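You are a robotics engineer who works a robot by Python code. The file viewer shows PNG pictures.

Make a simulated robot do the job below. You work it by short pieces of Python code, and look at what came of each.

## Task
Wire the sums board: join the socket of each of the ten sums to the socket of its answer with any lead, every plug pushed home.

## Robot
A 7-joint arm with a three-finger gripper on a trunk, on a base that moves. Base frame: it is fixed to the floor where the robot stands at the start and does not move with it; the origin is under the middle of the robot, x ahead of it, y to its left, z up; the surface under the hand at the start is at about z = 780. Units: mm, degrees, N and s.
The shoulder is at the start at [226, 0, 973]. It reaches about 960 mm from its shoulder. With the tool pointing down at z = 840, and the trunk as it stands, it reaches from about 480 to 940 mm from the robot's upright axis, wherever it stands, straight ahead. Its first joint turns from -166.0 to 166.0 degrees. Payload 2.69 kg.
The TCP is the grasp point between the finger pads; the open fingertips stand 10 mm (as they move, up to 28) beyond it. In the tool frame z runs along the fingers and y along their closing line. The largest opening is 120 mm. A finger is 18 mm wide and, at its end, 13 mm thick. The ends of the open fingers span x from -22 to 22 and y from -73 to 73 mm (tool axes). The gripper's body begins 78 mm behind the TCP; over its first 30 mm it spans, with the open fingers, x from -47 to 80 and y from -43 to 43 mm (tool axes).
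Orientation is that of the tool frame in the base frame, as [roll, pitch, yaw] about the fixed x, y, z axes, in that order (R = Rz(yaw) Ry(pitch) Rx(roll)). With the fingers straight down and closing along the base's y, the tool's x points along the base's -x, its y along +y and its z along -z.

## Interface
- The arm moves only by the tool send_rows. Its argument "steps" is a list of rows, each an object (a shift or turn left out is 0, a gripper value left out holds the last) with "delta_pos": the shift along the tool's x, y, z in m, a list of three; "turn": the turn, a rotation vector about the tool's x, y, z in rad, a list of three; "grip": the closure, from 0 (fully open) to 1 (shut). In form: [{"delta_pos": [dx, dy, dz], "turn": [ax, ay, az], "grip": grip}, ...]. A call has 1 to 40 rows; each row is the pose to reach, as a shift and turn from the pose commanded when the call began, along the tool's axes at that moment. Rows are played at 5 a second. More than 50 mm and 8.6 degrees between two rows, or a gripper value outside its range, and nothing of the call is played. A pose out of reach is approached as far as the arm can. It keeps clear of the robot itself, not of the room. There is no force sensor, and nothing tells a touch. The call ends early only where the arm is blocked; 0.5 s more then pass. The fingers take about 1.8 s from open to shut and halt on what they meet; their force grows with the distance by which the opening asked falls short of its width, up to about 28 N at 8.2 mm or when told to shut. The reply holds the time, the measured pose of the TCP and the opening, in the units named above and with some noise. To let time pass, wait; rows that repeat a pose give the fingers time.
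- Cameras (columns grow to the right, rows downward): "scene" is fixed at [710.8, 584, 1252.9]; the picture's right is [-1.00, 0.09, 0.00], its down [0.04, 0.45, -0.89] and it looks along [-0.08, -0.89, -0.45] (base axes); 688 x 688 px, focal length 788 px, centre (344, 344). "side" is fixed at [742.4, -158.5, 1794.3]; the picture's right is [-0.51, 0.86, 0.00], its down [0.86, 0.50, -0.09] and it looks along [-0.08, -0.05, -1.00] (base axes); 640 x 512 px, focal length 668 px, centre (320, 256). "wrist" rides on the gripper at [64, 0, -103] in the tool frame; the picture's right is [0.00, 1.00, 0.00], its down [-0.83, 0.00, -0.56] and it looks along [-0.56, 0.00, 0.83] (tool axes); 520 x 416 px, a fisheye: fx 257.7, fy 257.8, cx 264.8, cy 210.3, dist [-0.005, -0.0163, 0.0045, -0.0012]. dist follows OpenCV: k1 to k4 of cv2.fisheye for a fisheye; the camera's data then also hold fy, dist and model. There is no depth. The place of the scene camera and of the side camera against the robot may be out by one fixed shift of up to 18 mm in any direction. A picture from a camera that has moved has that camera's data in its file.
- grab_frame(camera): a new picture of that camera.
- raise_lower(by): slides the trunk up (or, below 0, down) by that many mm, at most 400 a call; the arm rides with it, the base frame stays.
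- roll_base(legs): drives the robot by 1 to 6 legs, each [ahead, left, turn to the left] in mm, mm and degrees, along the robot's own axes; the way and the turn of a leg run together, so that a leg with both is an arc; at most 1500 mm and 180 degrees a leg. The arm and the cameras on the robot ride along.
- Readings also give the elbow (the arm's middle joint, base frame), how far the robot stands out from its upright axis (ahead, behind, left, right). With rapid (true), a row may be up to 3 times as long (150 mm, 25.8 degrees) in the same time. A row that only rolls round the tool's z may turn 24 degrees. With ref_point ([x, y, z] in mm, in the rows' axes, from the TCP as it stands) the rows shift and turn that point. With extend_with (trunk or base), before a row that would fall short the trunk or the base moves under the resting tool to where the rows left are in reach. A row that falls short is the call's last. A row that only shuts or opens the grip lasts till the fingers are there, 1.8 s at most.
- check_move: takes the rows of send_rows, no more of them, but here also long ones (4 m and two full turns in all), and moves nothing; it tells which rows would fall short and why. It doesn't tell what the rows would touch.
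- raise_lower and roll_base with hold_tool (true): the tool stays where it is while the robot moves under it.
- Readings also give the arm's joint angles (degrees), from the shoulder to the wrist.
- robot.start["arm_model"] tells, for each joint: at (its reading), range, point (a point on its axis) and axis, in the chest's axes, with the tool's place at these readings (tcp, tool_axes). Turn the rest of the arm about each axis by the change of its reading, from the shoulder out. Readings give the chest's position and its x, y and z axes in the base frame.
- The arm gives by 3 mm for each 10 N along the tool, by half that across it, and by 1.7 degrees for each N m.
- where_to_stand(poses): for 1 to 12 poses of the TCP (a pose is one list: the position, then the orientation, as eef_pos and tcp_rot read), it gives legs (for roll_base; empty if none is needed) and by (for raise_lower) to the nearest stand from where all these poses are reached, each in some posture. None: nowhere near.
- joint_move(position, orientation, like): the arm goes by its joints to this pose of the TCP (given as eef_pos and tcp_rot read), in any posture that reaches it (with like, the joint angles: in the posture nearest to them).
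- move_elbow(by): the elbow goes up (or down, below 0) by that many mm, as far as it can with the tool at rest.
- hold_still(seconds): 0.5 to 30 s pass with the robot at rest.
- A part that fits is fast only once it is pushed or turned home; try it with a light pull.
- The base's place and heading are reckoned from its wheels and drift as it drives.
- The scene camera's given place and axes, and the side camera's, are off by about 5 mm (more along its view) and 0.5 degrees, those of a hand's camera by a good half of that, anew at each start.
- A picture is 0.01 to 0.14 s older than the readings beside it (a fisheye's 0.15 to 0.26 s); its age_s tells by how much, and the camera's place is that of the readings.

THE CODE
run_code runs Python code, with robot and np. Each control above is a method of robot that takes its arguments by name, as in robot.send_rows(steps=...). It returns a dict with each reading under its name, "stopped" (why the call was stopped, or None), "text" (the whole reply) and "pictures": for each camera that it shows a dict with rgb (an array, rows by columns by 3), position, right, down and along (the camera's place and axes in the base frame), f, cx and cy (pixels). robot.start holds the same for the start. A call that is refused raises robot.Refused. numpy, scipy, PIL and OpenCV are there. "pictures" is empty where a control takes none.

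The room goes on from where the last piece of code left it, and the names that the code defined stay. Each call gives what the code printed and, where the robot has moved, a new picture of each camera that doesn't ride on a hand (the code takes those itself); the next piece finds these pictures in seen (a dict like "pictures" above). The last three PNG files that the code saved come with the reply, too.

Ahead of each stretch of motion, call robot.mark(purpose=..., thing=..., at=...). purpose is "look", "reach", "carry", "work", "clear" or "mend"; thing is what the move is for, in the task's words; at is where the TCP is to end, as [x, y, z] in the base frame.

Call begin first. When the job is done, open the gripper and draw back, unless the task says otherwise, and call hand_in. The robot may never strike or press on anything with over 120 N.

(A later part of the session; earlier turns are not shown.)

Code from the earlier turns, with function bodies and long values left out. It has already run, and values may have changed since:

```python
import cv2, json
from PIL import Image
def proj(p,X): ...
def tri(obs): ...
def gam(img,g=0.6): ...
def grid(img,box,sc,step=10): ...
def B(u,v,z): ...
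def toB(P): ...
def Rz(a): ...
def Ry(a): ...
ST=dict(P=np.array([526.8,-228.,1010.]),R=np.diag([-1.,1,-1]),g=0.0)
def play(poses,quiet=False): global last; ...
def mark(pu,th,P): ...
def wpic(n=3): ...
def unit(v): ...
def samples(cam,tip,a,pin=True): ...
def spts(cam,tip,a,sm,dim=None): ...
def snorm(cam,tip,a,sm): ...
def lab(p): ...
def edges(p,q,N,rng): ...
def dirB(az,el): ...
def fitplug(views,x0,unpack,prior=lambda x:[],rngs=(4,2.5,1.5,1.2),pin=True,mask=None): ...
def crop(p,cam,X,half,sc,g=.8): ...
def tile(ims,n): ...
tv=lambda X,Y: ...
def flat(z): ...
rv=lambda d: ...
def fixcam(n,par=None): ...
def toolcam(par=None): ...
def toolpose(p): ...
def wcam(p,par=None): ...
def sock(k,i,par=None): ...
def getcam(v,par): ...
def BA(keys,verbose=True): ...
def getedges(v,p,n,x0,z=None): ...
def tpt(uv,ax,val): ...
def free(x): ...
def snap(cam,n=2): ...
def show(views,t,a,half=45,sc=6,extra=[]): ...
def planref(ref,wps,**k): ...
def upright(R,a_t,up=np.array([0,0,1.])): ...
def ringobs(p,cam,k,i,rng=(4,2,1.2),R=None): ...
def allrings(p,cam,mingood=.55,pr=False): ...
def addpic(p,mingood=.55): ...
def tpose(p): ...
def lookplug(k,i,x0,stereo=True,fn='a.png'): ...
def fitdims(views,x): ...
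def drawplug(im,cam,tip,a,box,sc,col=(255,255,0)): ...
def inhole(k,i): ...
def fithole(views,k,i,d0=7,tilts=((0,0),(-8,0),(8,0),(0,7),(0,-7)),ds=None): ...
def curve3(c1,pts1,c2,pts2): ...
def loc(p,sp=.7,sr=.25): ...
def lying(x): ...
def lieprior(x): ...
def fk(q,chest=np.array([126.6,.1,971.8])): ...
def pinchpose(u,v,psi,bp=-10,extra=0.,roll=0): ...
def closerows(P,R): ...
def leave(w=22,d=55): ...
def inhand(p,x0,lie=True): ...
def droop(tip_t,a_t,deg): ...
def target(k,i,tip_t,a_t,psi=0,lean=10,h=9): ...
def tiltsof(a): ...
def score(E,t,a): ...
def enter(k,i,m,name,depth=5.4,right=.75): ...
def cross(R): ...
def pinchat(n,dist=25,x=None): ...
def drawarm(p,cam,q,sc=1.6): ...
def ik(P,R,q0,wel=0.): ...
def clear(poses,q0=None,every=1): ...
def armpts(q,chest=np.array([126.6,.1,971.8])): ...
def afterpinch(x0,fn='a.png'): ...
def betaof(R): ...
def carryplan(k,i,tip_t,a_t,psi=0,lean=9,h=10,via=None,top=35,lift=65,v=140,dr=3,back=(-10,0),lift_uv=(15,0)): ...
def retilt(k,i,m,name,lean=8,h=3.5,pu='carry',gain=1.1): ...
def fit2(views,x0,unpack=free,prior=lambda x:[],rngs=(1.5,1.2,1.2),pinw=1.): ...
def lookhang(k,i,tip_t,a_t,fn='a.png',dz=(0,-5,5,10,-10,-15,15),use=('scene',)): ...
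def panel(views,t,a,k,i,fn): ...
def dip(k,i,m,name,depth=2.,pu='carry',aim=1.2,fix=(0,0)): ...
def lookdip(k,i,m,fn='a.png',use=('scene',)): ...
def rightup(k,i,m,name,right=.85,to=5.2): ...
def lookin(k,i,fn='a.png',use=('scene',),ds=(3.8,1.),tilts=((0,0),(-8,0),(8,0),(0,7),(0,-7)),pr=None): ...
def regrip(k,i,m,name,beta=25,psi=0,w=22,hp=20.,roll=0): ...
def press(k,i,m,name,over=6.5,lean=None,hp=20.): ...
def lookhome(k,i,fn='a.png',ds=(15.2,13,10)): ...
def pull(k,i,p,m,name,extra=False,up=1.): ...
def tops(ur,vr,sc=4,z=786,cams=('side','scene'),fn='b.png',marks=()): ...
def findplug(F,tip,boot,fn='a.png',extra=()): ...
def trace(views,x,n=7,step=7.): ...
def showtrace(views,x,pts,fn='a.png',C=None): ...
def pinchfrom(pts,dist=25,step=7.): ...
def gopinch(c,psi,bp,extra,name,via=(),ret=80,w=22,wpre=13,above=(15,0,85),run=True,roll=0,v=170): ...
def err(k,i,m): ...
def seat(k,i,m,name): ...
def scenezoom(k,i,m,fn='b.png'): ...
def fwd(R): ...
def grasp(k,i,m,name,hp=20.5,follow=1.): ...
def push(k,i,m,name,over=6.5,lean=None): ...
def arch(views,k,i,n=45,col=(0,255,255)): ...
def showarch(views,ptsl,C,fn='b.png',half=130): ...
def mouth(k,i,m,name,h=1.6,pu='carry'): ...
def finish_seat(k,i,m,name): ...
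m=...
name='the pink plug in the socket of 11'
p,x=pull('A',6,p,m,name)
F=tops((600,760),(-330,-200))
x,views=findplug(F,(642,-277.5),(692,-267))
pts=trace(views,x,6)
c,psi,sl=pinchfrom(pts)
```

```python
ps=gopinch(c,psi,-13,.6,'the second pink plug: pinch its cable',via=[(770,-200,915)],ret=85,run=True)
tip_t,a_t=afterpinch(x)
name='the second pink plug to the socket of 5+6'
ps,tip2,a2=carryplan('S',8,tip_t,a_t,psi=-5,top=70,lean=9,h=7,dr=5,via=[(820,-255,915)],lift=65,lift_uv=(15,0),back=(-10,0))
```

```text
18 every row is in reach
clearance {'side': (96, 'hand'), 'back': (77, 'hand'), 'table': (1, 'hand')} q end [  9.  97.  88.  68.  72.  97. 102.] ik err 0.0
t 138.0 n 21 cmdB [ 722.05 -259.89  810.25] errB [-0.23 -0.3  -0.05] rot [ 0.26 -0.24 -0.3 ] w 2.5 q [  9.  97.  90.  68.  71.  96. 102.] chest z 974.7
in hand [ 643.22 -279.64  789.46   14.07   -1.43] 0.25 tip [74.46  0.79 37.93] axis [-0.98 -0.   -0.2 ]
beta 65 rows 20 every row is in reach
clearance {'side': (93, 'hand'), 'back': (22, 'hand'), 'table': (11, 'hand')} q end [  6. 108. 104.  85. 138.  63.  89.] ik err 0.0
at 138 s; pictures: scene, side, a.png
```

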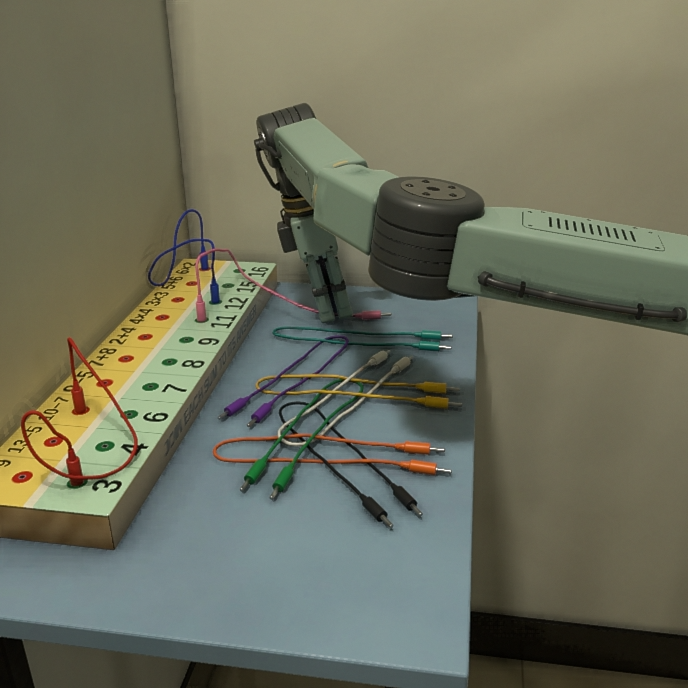

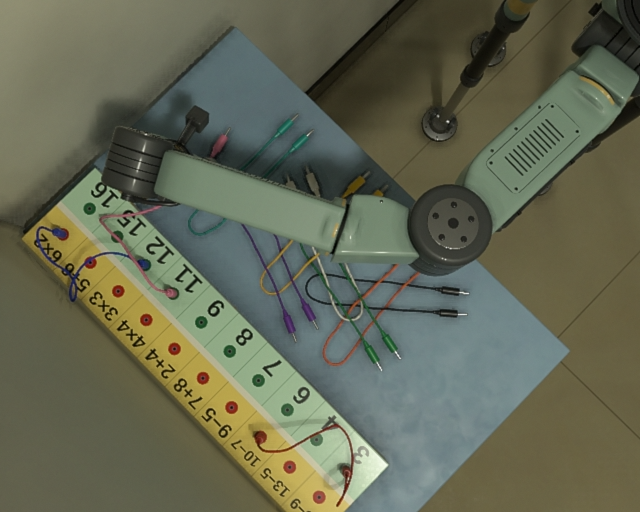

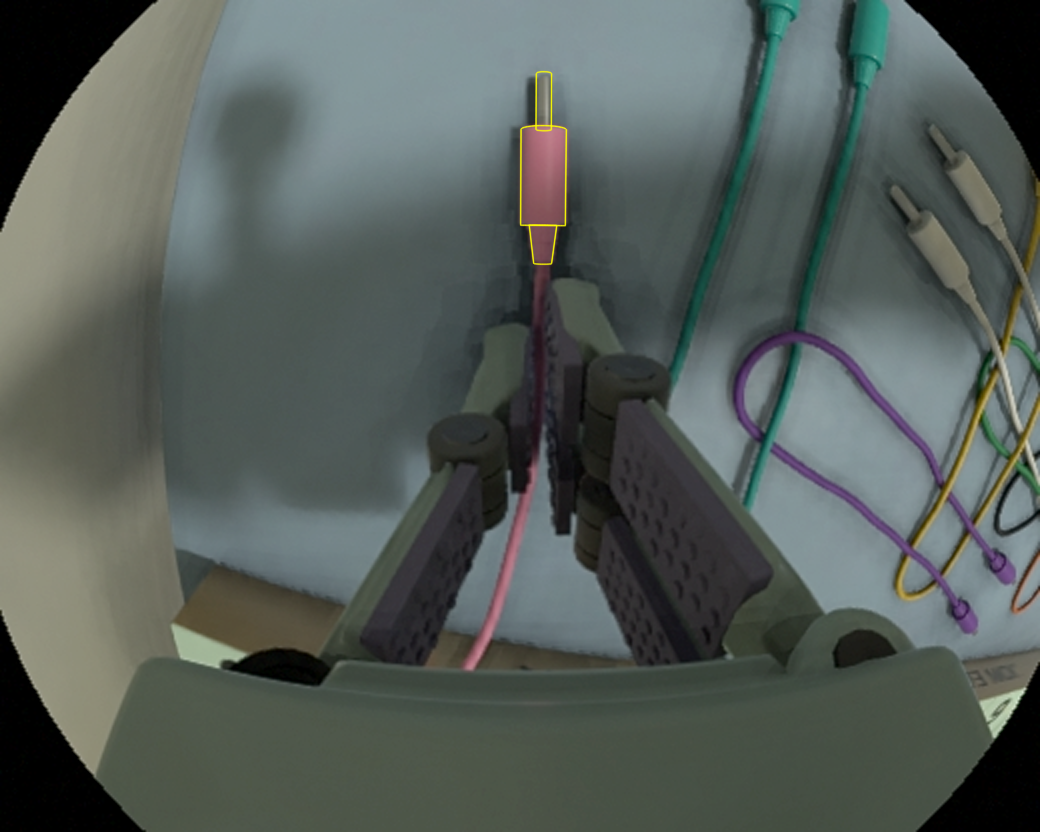

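```python
mark('carry',name,ps[-1][0]); play(ps); m=lookhang('S',8,tip2,a2)
```

```text
t 142.7 n 20 cmdB [ 922.93 -267.12  911.88] errB [-0.96  0.23  1.72] rot [0.14 0.14 0.07] w 2.5 q [  5. 104. 100.  84. 140.  66.  92.] chest z 972.2
loc 5 [-0.06  1.37 -1.37  0.07  0.01  0.02] 0.06
wrist only [-10.85   3.73   8.49] [22.63 -3.69] 32.6
stereo     [-8.9   3.88  7.97] [22.64 -4.25] [34.5, 28.8] [ 0.09  0.07 -0.17 -2.02  1.36  0.22]
in tool [74.99  2.84 35.35] [-1.   -0.04 -0.04] hand-cmd [-1.02  0.98 -0.42]
at 143 s; pictures: scene, side, a.png
```

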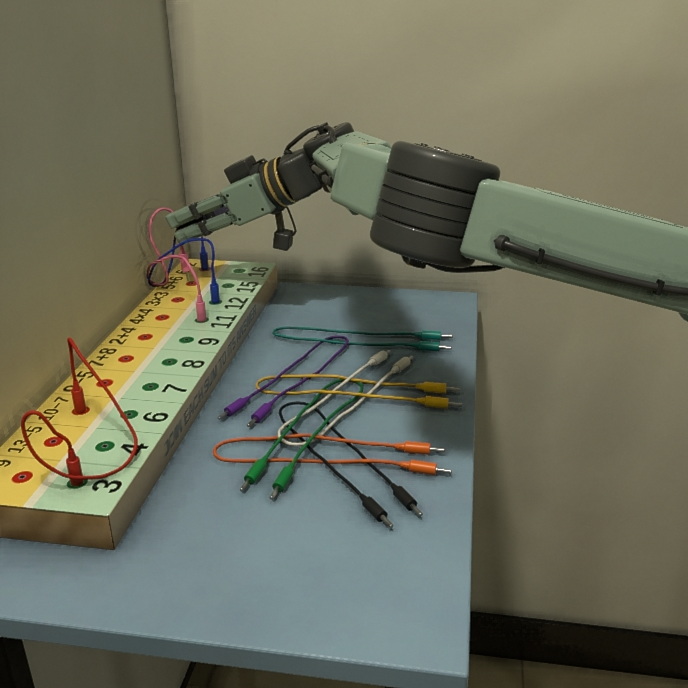

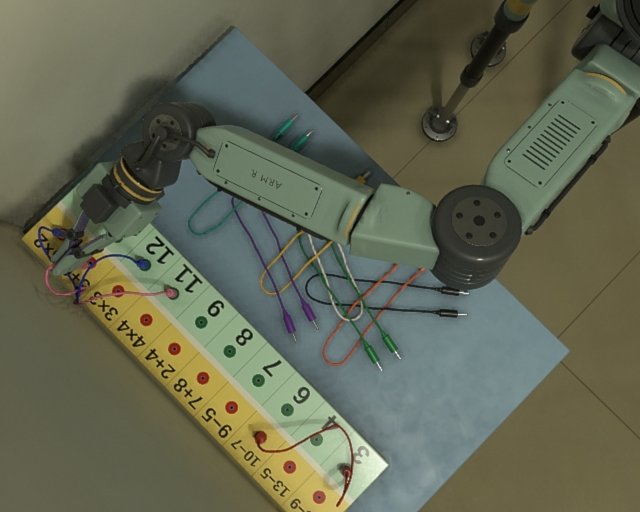

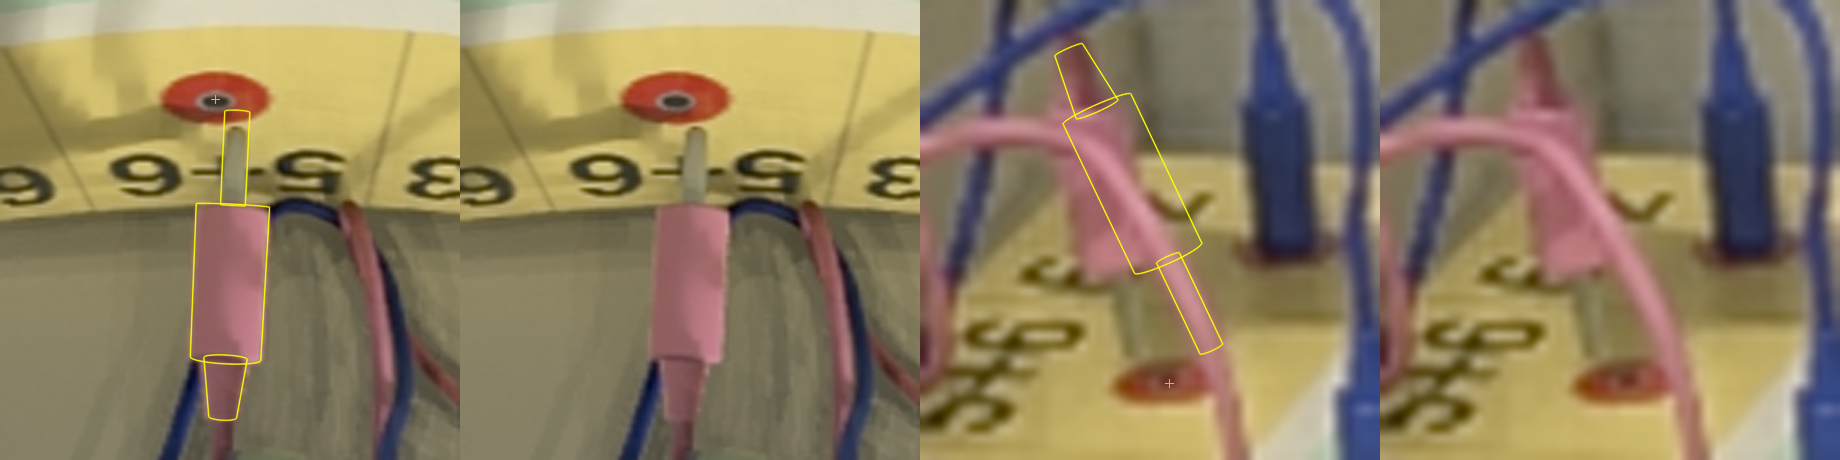

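```python
def refit(k,i,m,starts,fn='a.png',pinw=1.):
    H=toB(sock(k,i)); res=[]
    for s_ in starts:
        x2,sc_,nu=fit2(m['views'],[*(H+s_[:3]),*s_[3:]],pinw=pinw); res.append((sum(sc_),sc_,x2,nu)); print(s_,'->',x2[:3]-H,x2[3:],sc_)
    _,sc_,xs,nu=max(res,key=lambda r:r[0]); t,a=free(xs); Pm,Rm=tpose(m['p'])
    print('best',xs[:3]-H,xs[3:],sc_,nu,'in tool',(t-Pm)@Rm,a@Rm); panel(m['views'],t,a,k,i,fn)
    return dict(m,t=t,a=a,tip_t=(t-Pm)@Rm,a_t=a@Rm)
m=refit('S',8,m,[(3,3.5,6,10,-4),(1,3.5,6,12,-4),(4,3.5,5,8,-4)])
```

```text
(3, 3.5, 6, 10, -4) -> [2.03 3.34 4.91] [10.22 -3.46] [38.8, 31.5]
(1, 3.5, 6, 12, -4) -> [1.4  3.37 5.08] [11.51 -3.54] [38.0, 34.2]
(4, 3.5, 5, 8, -4) -> [1.98 3.33 4.91] [10.36 -3.47] [38.5, 31.8]
best [1.4  3.37 5.08] [11.51 -3.54] [38.0, 34.2] [ 0.33  0.26 -0.03  0.53 -0.07  1.74] in tool [73.18  3.21 45.9 ] [-0.97 -0.05 -0.24]
at 143 s; pictures: a.png
```

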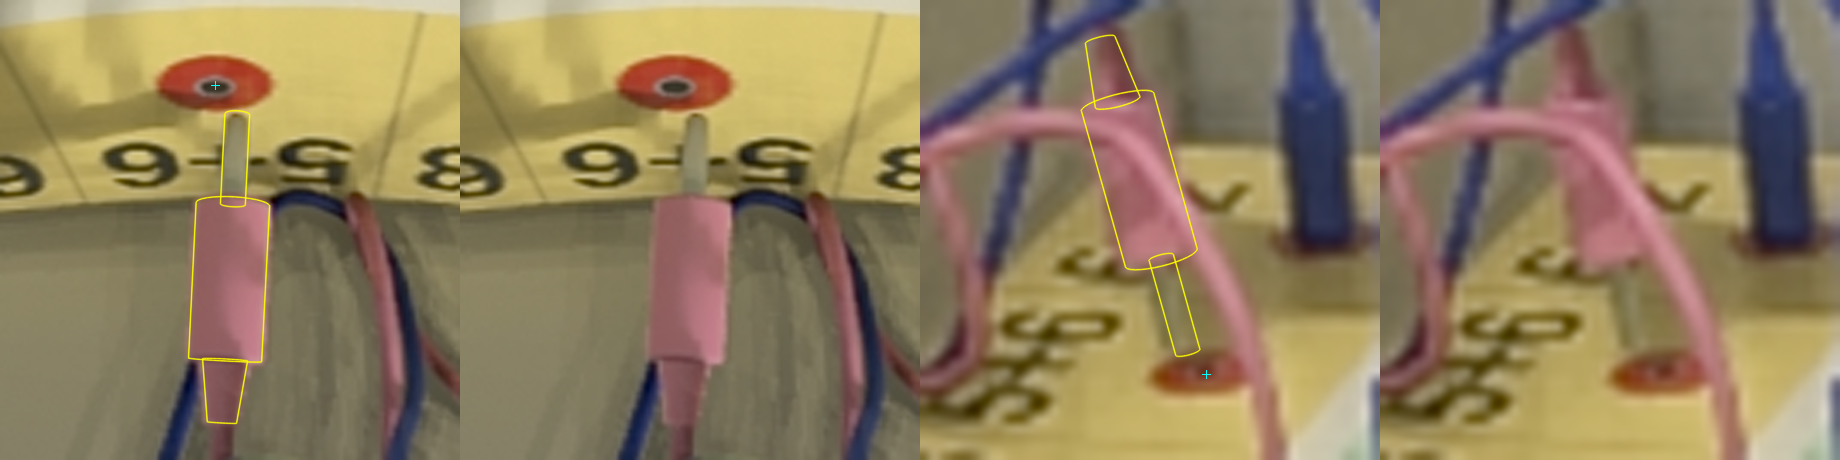

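```python
sc=snap('scene',10); cs=fixcam('scene'); h0=proj(cs,sock('S',8))[0]; print(h0)
box=(int(h0[0])-22,int(h0[1])-40,int(h0[0])+14,int(h0[1])+8)
im=grid(gam(sc['rgb'],.7),box,20,5)
Image.fromarray(np.array(im)).save('b.png')
```

```text
[191.65 283.22]
at 143 s; pictures: b.png
```

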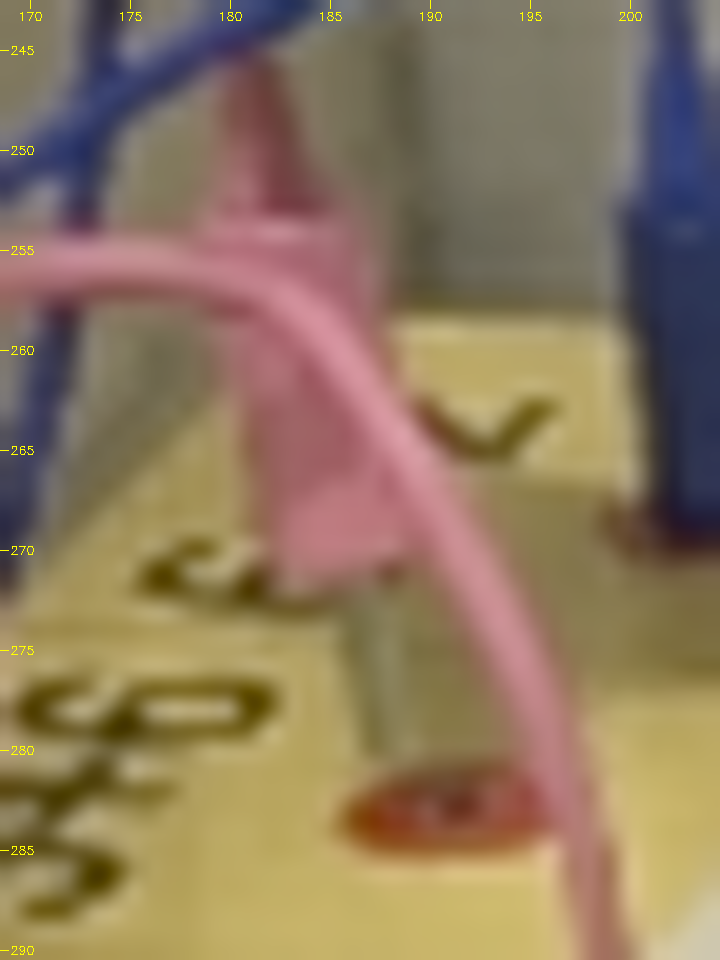

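```python
def manual(k,i,m,tip_px,boot_px,fn='a.png'):
    cw=m['views'][0][0]; cs=fixcam('scene')
    t,e1=tri([(cw,proj(cw,m['t'])[0]),(cs,np.array(tip_px))]); b,e2=tri([(cw,proj(cw,m['t']+51*m['a'])[0]),(cs,np.array(boot_px))])
    a=unit(b-t); Pm,Rm=tpose(m['p']); print('tip',toB(t-sock(k,i)),'tilts',tiltsof(a),'len',np.linalg.norm(b-t),e1,e2)
    panel(m['views'],t,a,k,i,fn); return dict(m,t=t,a=a,tip_t=(t-Pm)@Rm,a_t=a@Rm)
m2=manual('S',8,m,(188.4,280.7),(181.4,245.6))
```

```text
tip [3.08 3.23 4.62] tilts (np.float64(7.0208919810237225), np.float64(-3.3741855835741563)) len 51.89982137956589 [array([-0.1,  0.7]), array([0.1, 0.3])] [array([-0.4,  1.3]), array([0.1, 0.5])]
at 143 s; pictures: a.png
```

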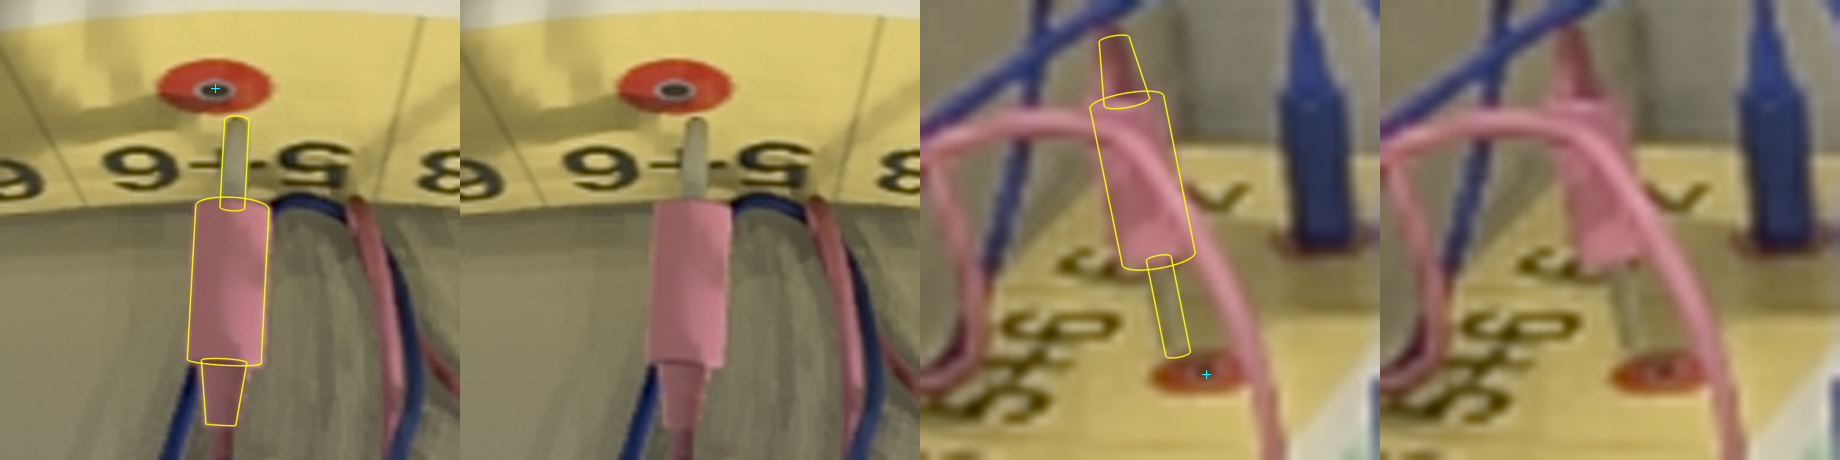

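```python
def lookhang(k,i,tip_t,a_t,fn='a.png',dz=(0,-5,5,10,-10,-15,15),use=('scene',)):
    p=wpic(3); addpic(p); loc(p,1.2,.25); cw=wcam(p); Pm,Rm=tpose(p); H=toB(sock(k,i)); best=None
    piv=np.array([14.,0,22])
    for d in dz:
      for dy in (0,-4,4):
        M=Rz(dy)@Ry(-d); t0=Pm+Rm@(piv+M@(tip_t-piv)); a0=Rm@M@a_t
        x,E,er=fitplug([(cw,p)],[*toB(t0),*tiltsof(a0)],free); sc_=score(E,*free(x))[0]
        if best is None or sc_>best[0]: best=(sc_,x)
      if best[0]>36: break
    x=best[1]; print('wrist only',x[:3]-H,x[3:],best[0])
    oth=[(fixcam(n),snap(n,5)) for n in use]; views=[(cw,p)]+oth; xs=x
    if oth:
        best=None; t,a=free(x); c=t+30*a; rd=unit(c-cw['position']); st=[]
        for dr in (0,-2,2):
          for dl in (0,-4):
            a2=free([0,0,0,x[3]+dl,x[4]])[1]; st.append([*toB(c+dr*rd-30*a2),x[3]+dl,x[4]])
        for d in (0,-3,3):
            M=Ry(-d); t0=Pm+Rm@(piv+M@(tip_t-piv)); a0=Rm@M@a_t
            x1,_,_=fit2([(cw,p)],[*toB(t0),*tiltsof(a0)],prior=lambda y:[(y[0]-toB(t0)[0])/.3,(y[3]-tiltsof(a0)[0])/.5],rngs=(4,2.5,1.5)); st.append(x1)
        for s_ in st:
            x2,sc_,nu=fit2(views,s_)
            if best is None or sum(sc_)>sum(best[0]): best=(sc_,x2,nu)
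        xs=best[1]; print('stereo    ',xs[:3]-H,xs[3:],best[0],best[2])
    print('rigid     ',toB(Pm+Rm@tip_t)-H,np.array(tiltsof(Rm@a_t)))
    t,a=free(xs); print('in tool',(t-Pm)@Rm,a@Rm,'hand-cmd',toB(Pm-ST['P']))
    panel(views,t,a,k,i,fn)
    return dict(p=p,t=t,a=a,tip_t=(t-Pm)@Rm,a_t=a@Rm,tw=free(x)[0],aw=free(x)[1],views=views,rig=(Pm+Rm@tip_t,Rm@a_t))
m=mouth('S',8,m2,name)
```

```text
t 143.7 n 4 cmdB [ 918.75 -270.26  908.86] errB [-0.53 -0.9   1.14] rot [0.14 0.14 0.07] w 2.5 q [  5. 104. 100.  85. 141.  67.  91.] chest z 972.2
loc 4 [ 0.72  2.14 -0.09  0.06 -0.04  0.17] 0.04
wrist only [-4.82  0.72  4.34] [12.02 -3.75] 34.3
stereo     [-1.66  0.55  3.17] [ 8.99 -3.39] [38.0, 36.9] [ 0.23  0.22 -0.02  0.13 -0.55  0.23]
rigid      [-0.41  0.19  2.79] [ 6.99 -3.35]
in tool [73.08  3.47 46.3 ] [-0.96 -0.05 -0.28] hand-cmd [-0.38  1.05  0.76]
at 144 s; pictures: scene, side, a.png
```

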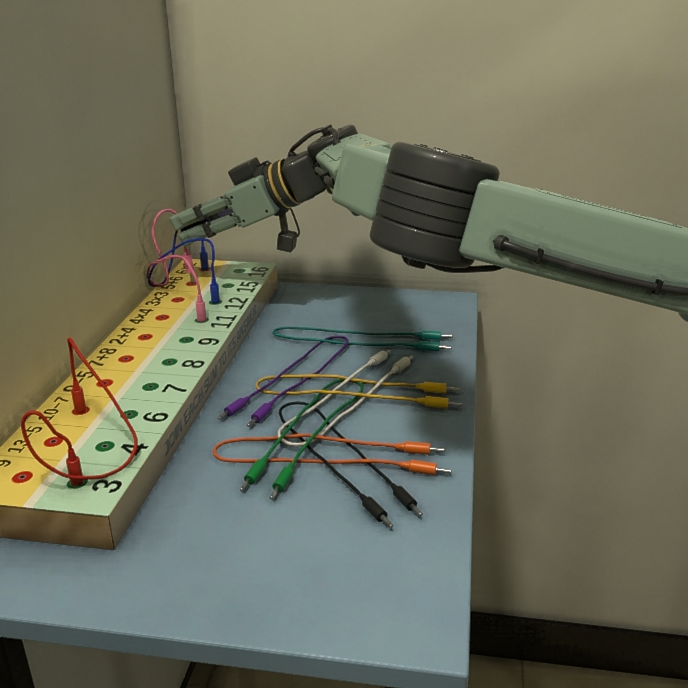

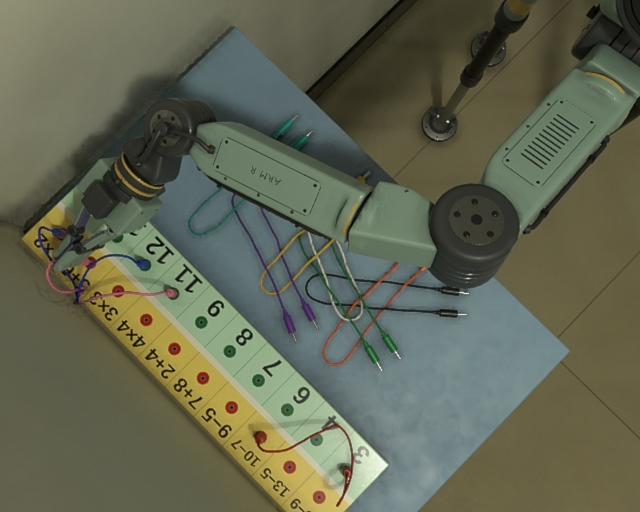

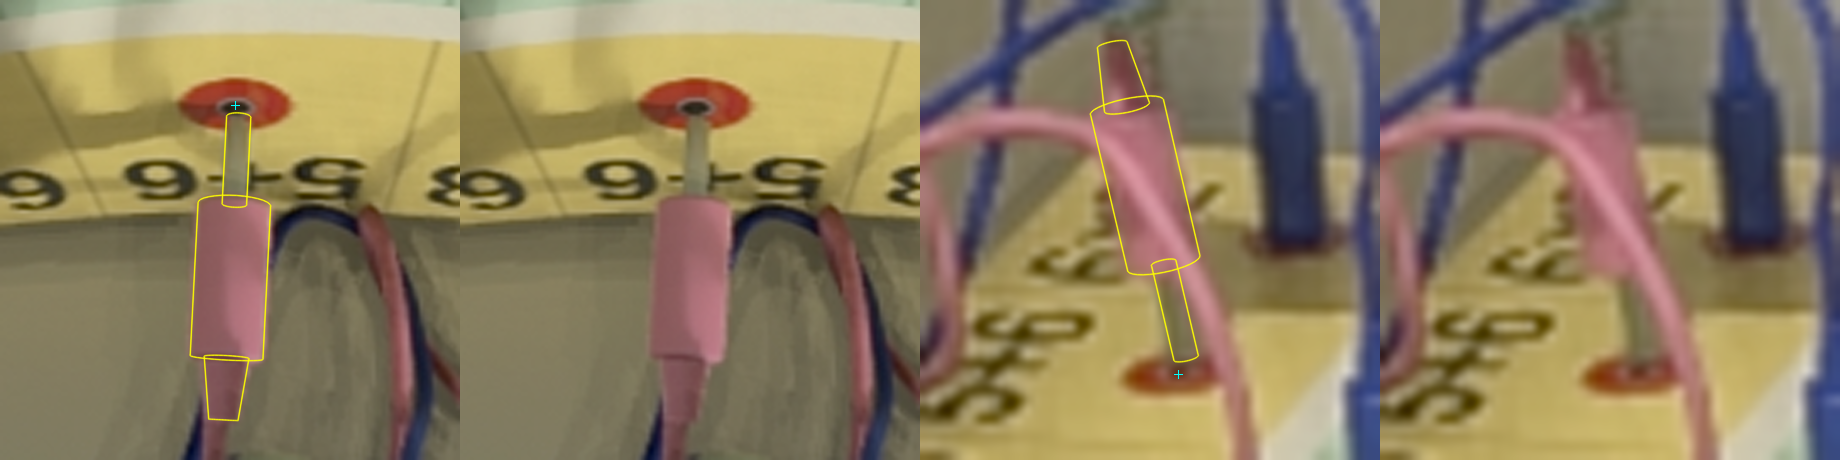

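```python
m['t']=sock('S',8)+B(-.85,.45,2.95); m['a']=free([0,0,0,8,-3.4])[1]
m=dip('S',8,m,name)
```

```text
t 144.8 n 4 cmdB [ 919.12 -270.51  903.91] errB [-0.53 -1.28  0.19] rot [0.14 0.04 0.07] w 2.5 q [  5. 104. 101.  85. 141.  66.  91.] chest z 972.2
loc 5 [-0.17  1.62 -0.33  0.04  0.01  0.  ] 0.1
tip [ 0.21  0.07 -2.6 ] lean [ 5.61 -3.74] at the surface [ 0.47 -0.1 ] [25.3, 27.7]
at 145 s; pictures: scene, side, a.png
```

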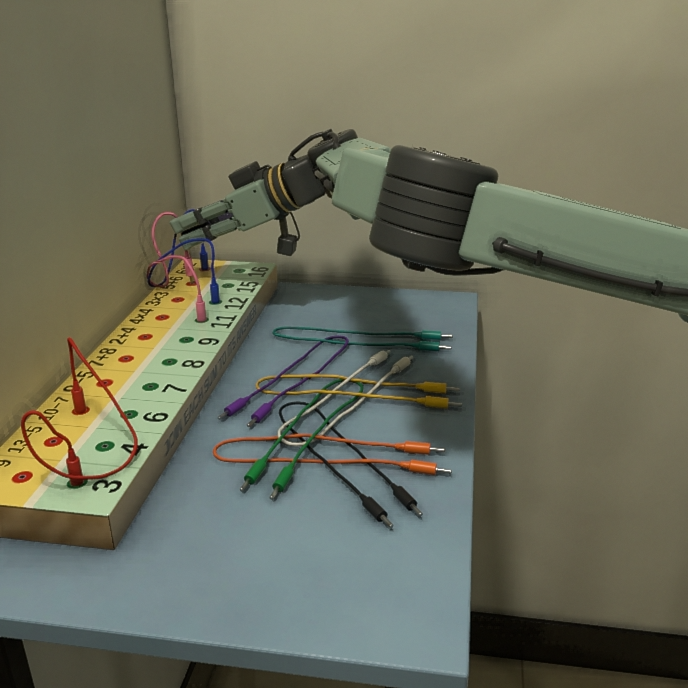

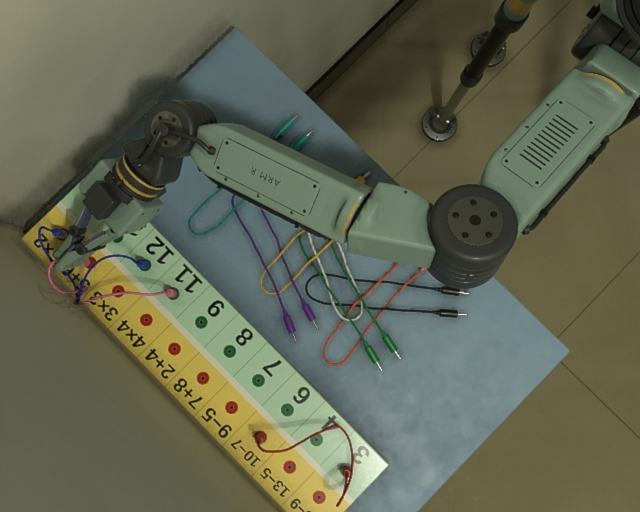

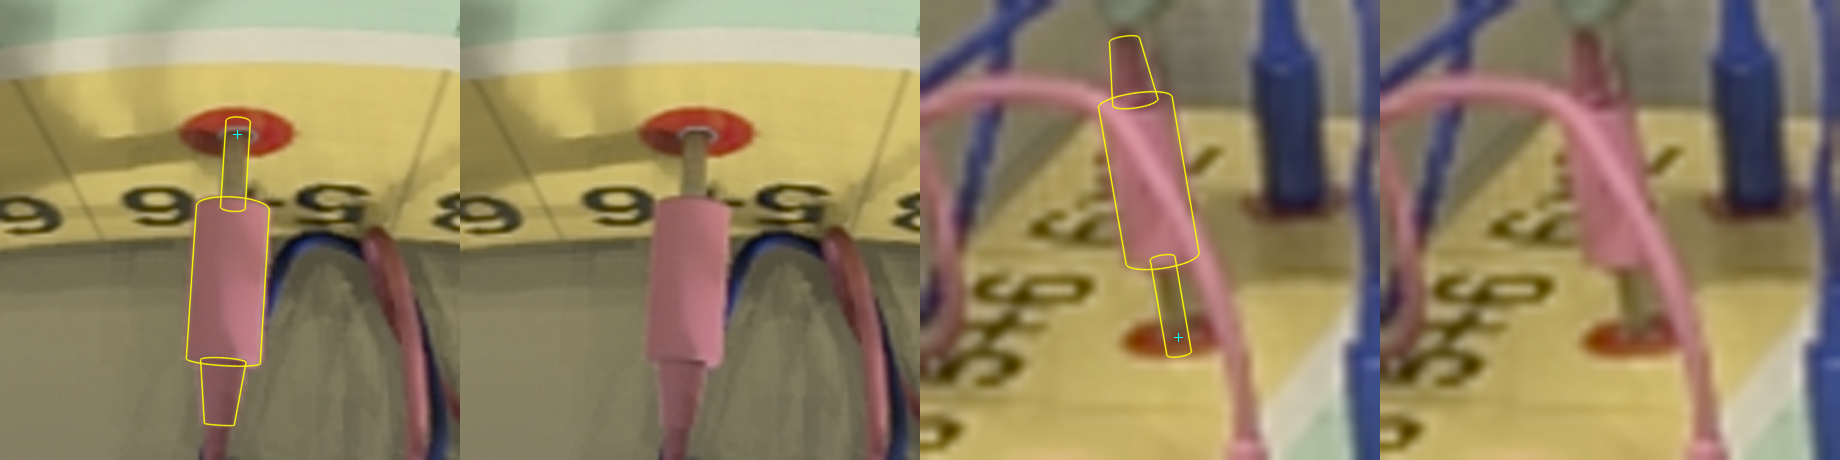

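```python
m=rightup('S',8,m,name)
Image.fromarray(cv2.resize(gam(m['p']['rgb'],.75),None,fx=2,fy=2,interpolation=cv2.INTER_CUBIC)).save('b.png')
```

```text
t 146.0 n 3 cmdB [ 915.45 -268.07  900.46] errB [-0.58 -0.56 -0.06] rot [ 0.17 -0.06  0.26] w 2.5 q [  5. 104. 101.  86. 142.  67.  90.] chest z 972.3
loc 4 [-0.61  0.95 -0.39  0.04 -0.01 -0.09] 0.12
in hole: depth,tilts,offset [ 4.45 -2.92  0.26 -0.18 -0.2 ] [27.9, 23.4]
hole in tool [64.75  1.94 48.93] hand-cmd [-1.31  0.44 -0.41]
at 146 s; pictures: scene, side, a.png, b.png
```

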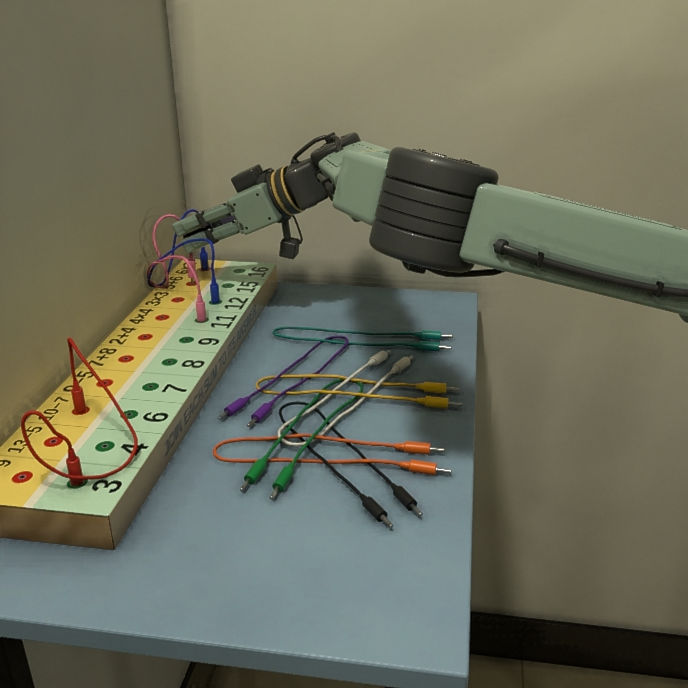

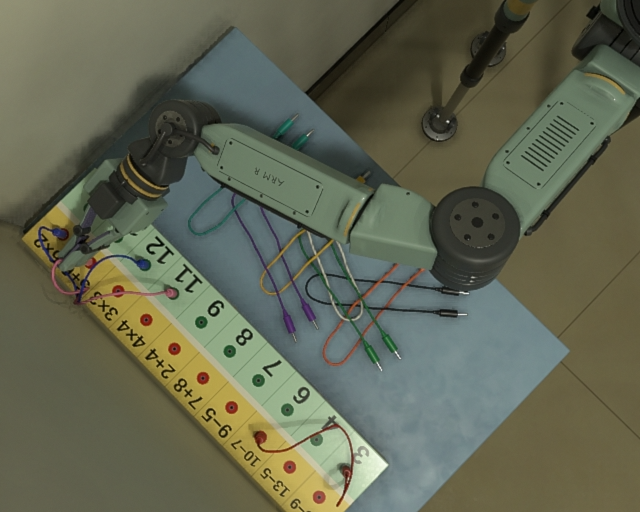

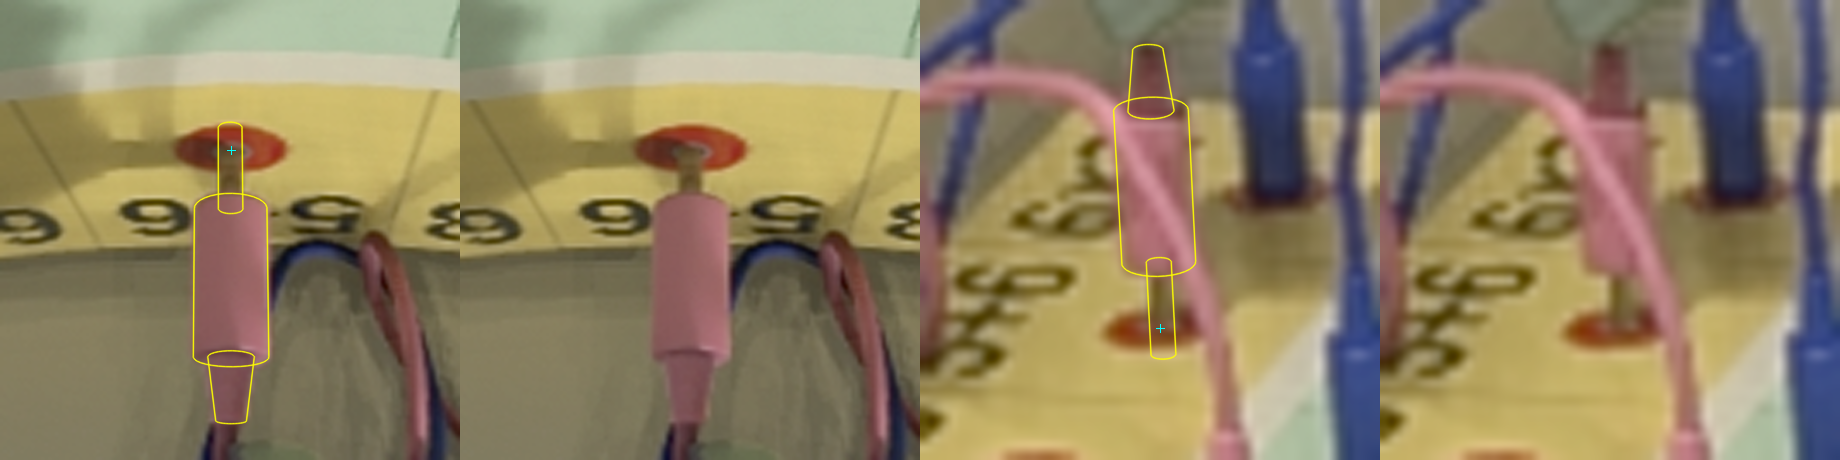

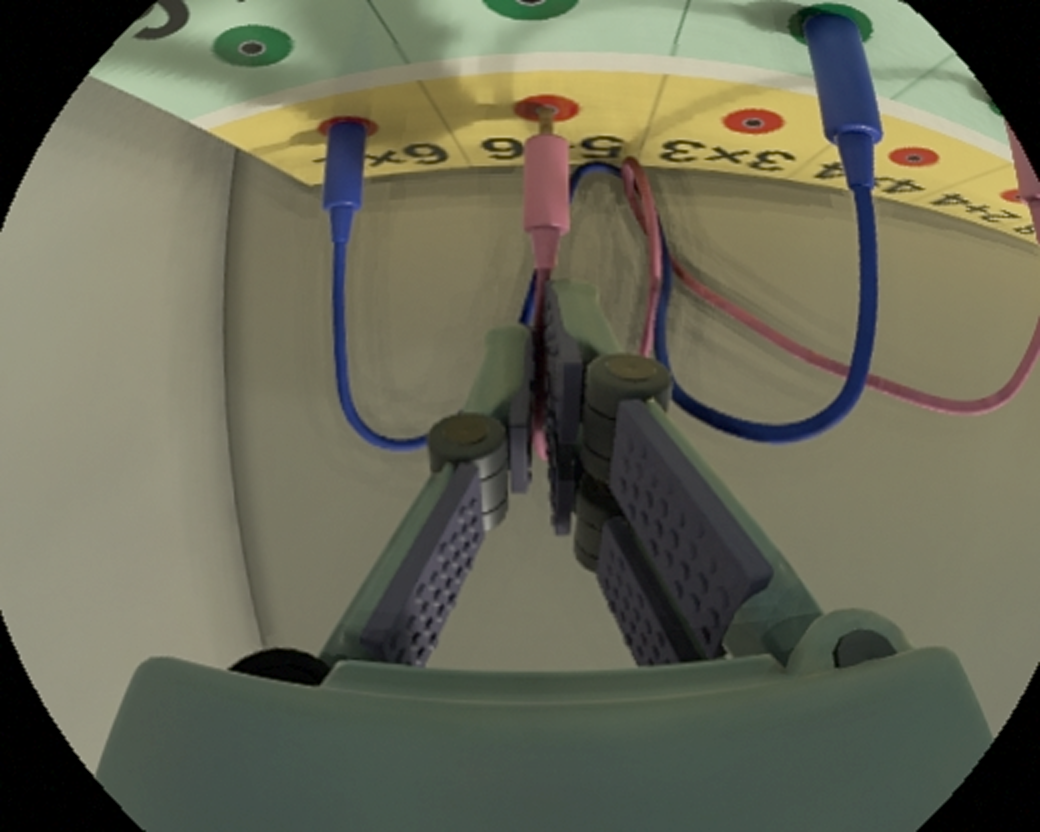

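```python
vs=[m['views'][0],(fixcam('scene'),snap('scene',5)),(fixcam('side'),snap('side',5))]
pb=arch(vs,'A',7,n=22); showarch(vs,[pb],sock('S',8)+[0,0,40],half=90)
b=toB(pb)-[0,0,820.6]; print(b.round(0).tolist())
```

```text
[[877.0, -209.0, 36.0], [877.0, -208.0, 44.0], [876.0, -208.0, 52.0], [875.0, -209.0, 60.0], [875.0, -211.0, 67.0], [876.0, -214.0, 75.0], [880.0, -219.0, 80.0], [885.0, -225.0, 82.0], [891.0, -230.0, 81.0], [898.0, -234.0, 80.0], [906.0, -236.0, 78.0], [913.0, -237.0, 77.0], [921.0, -237.0, 74.0], [928.0, -237.0, 70.0], [935.0, -237.0, 67.0], [942.0, -236.0, 62.0], [948.0, -234.0, 57.0], [954.0, -233.0, 53.0], [961.0, -231.0, 48.0], [966.0, -229.0, 43.0], [971.0, -229.0, 36.0], [975.0, -229.0, 29.0], [978.0, -230.0, 22.0]]
at 146 s; pictures: b.png
```

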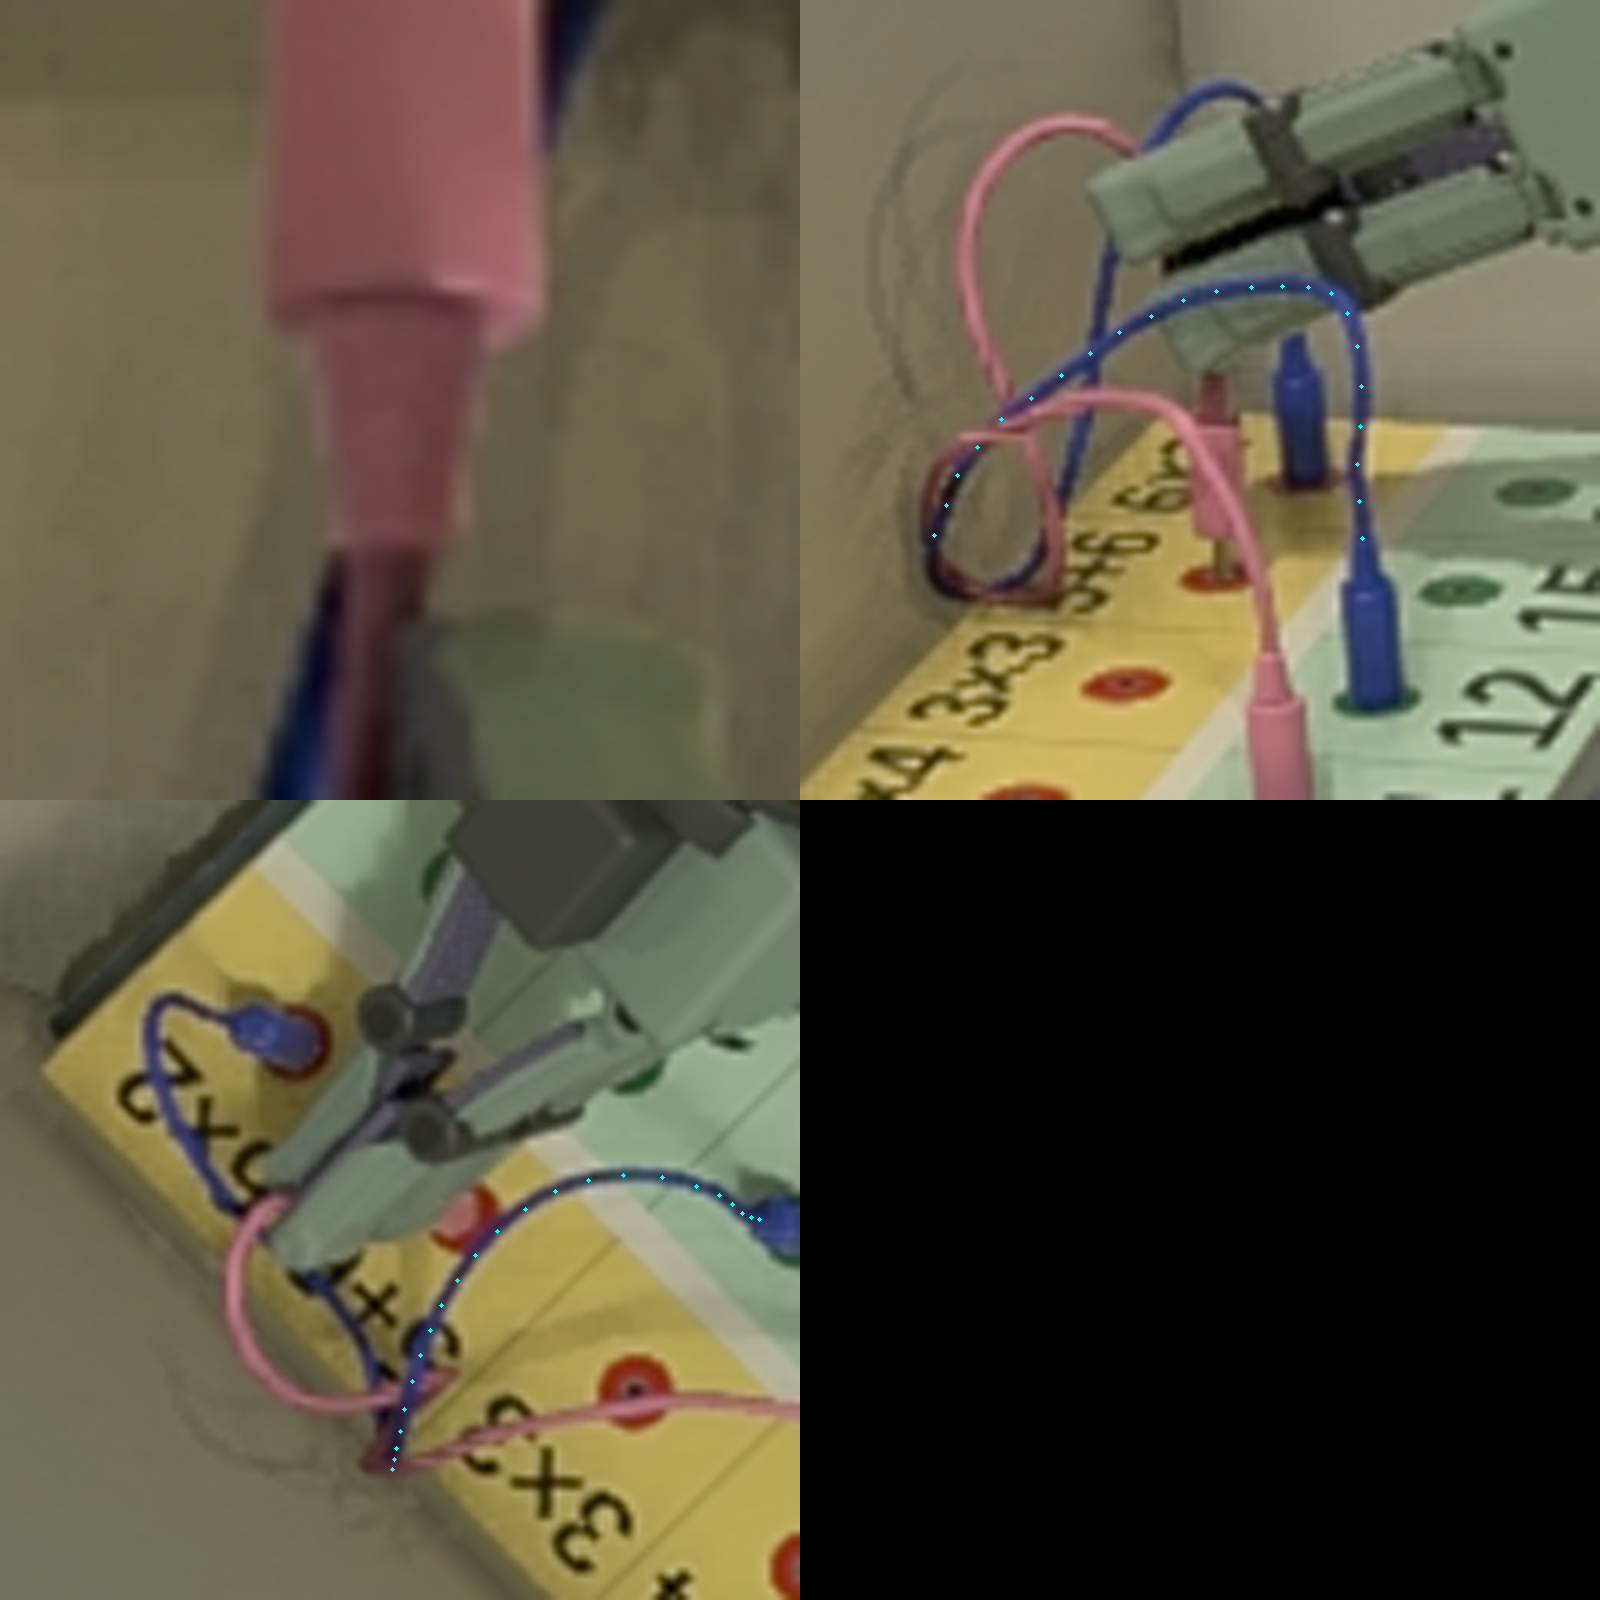

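```python
name='the pink plug in the socket of 5+6'
m=regrip('S',8,m,name,beta=34,psi=0,w=21); scenezoom('S',8,m)
```

```text
every row is in reach
t 148.9 n 11 cmdB [ 926.29 -267.59  871.13] errB [-0.45 -0.27 -0.13] rot [-0.17 -0.2  -0.01] w 16.2 q [ 15. 101.  94.  57. 108.  75. 119.] chest z 972.2
loc 6 [-1.22  1.11  0.54 -0.05 -0.07 -0.04] 0.07
in hole: depth,tilts,offset [ 3.77 -4.07 -3.13  0.   -0.47] [18.7]
hole in tool [23.06  0.05 46.06] hand-cmd [-2.38  0.38  0.5 ]
at 149 s; pictures: scene, side, a.png, b.png
```

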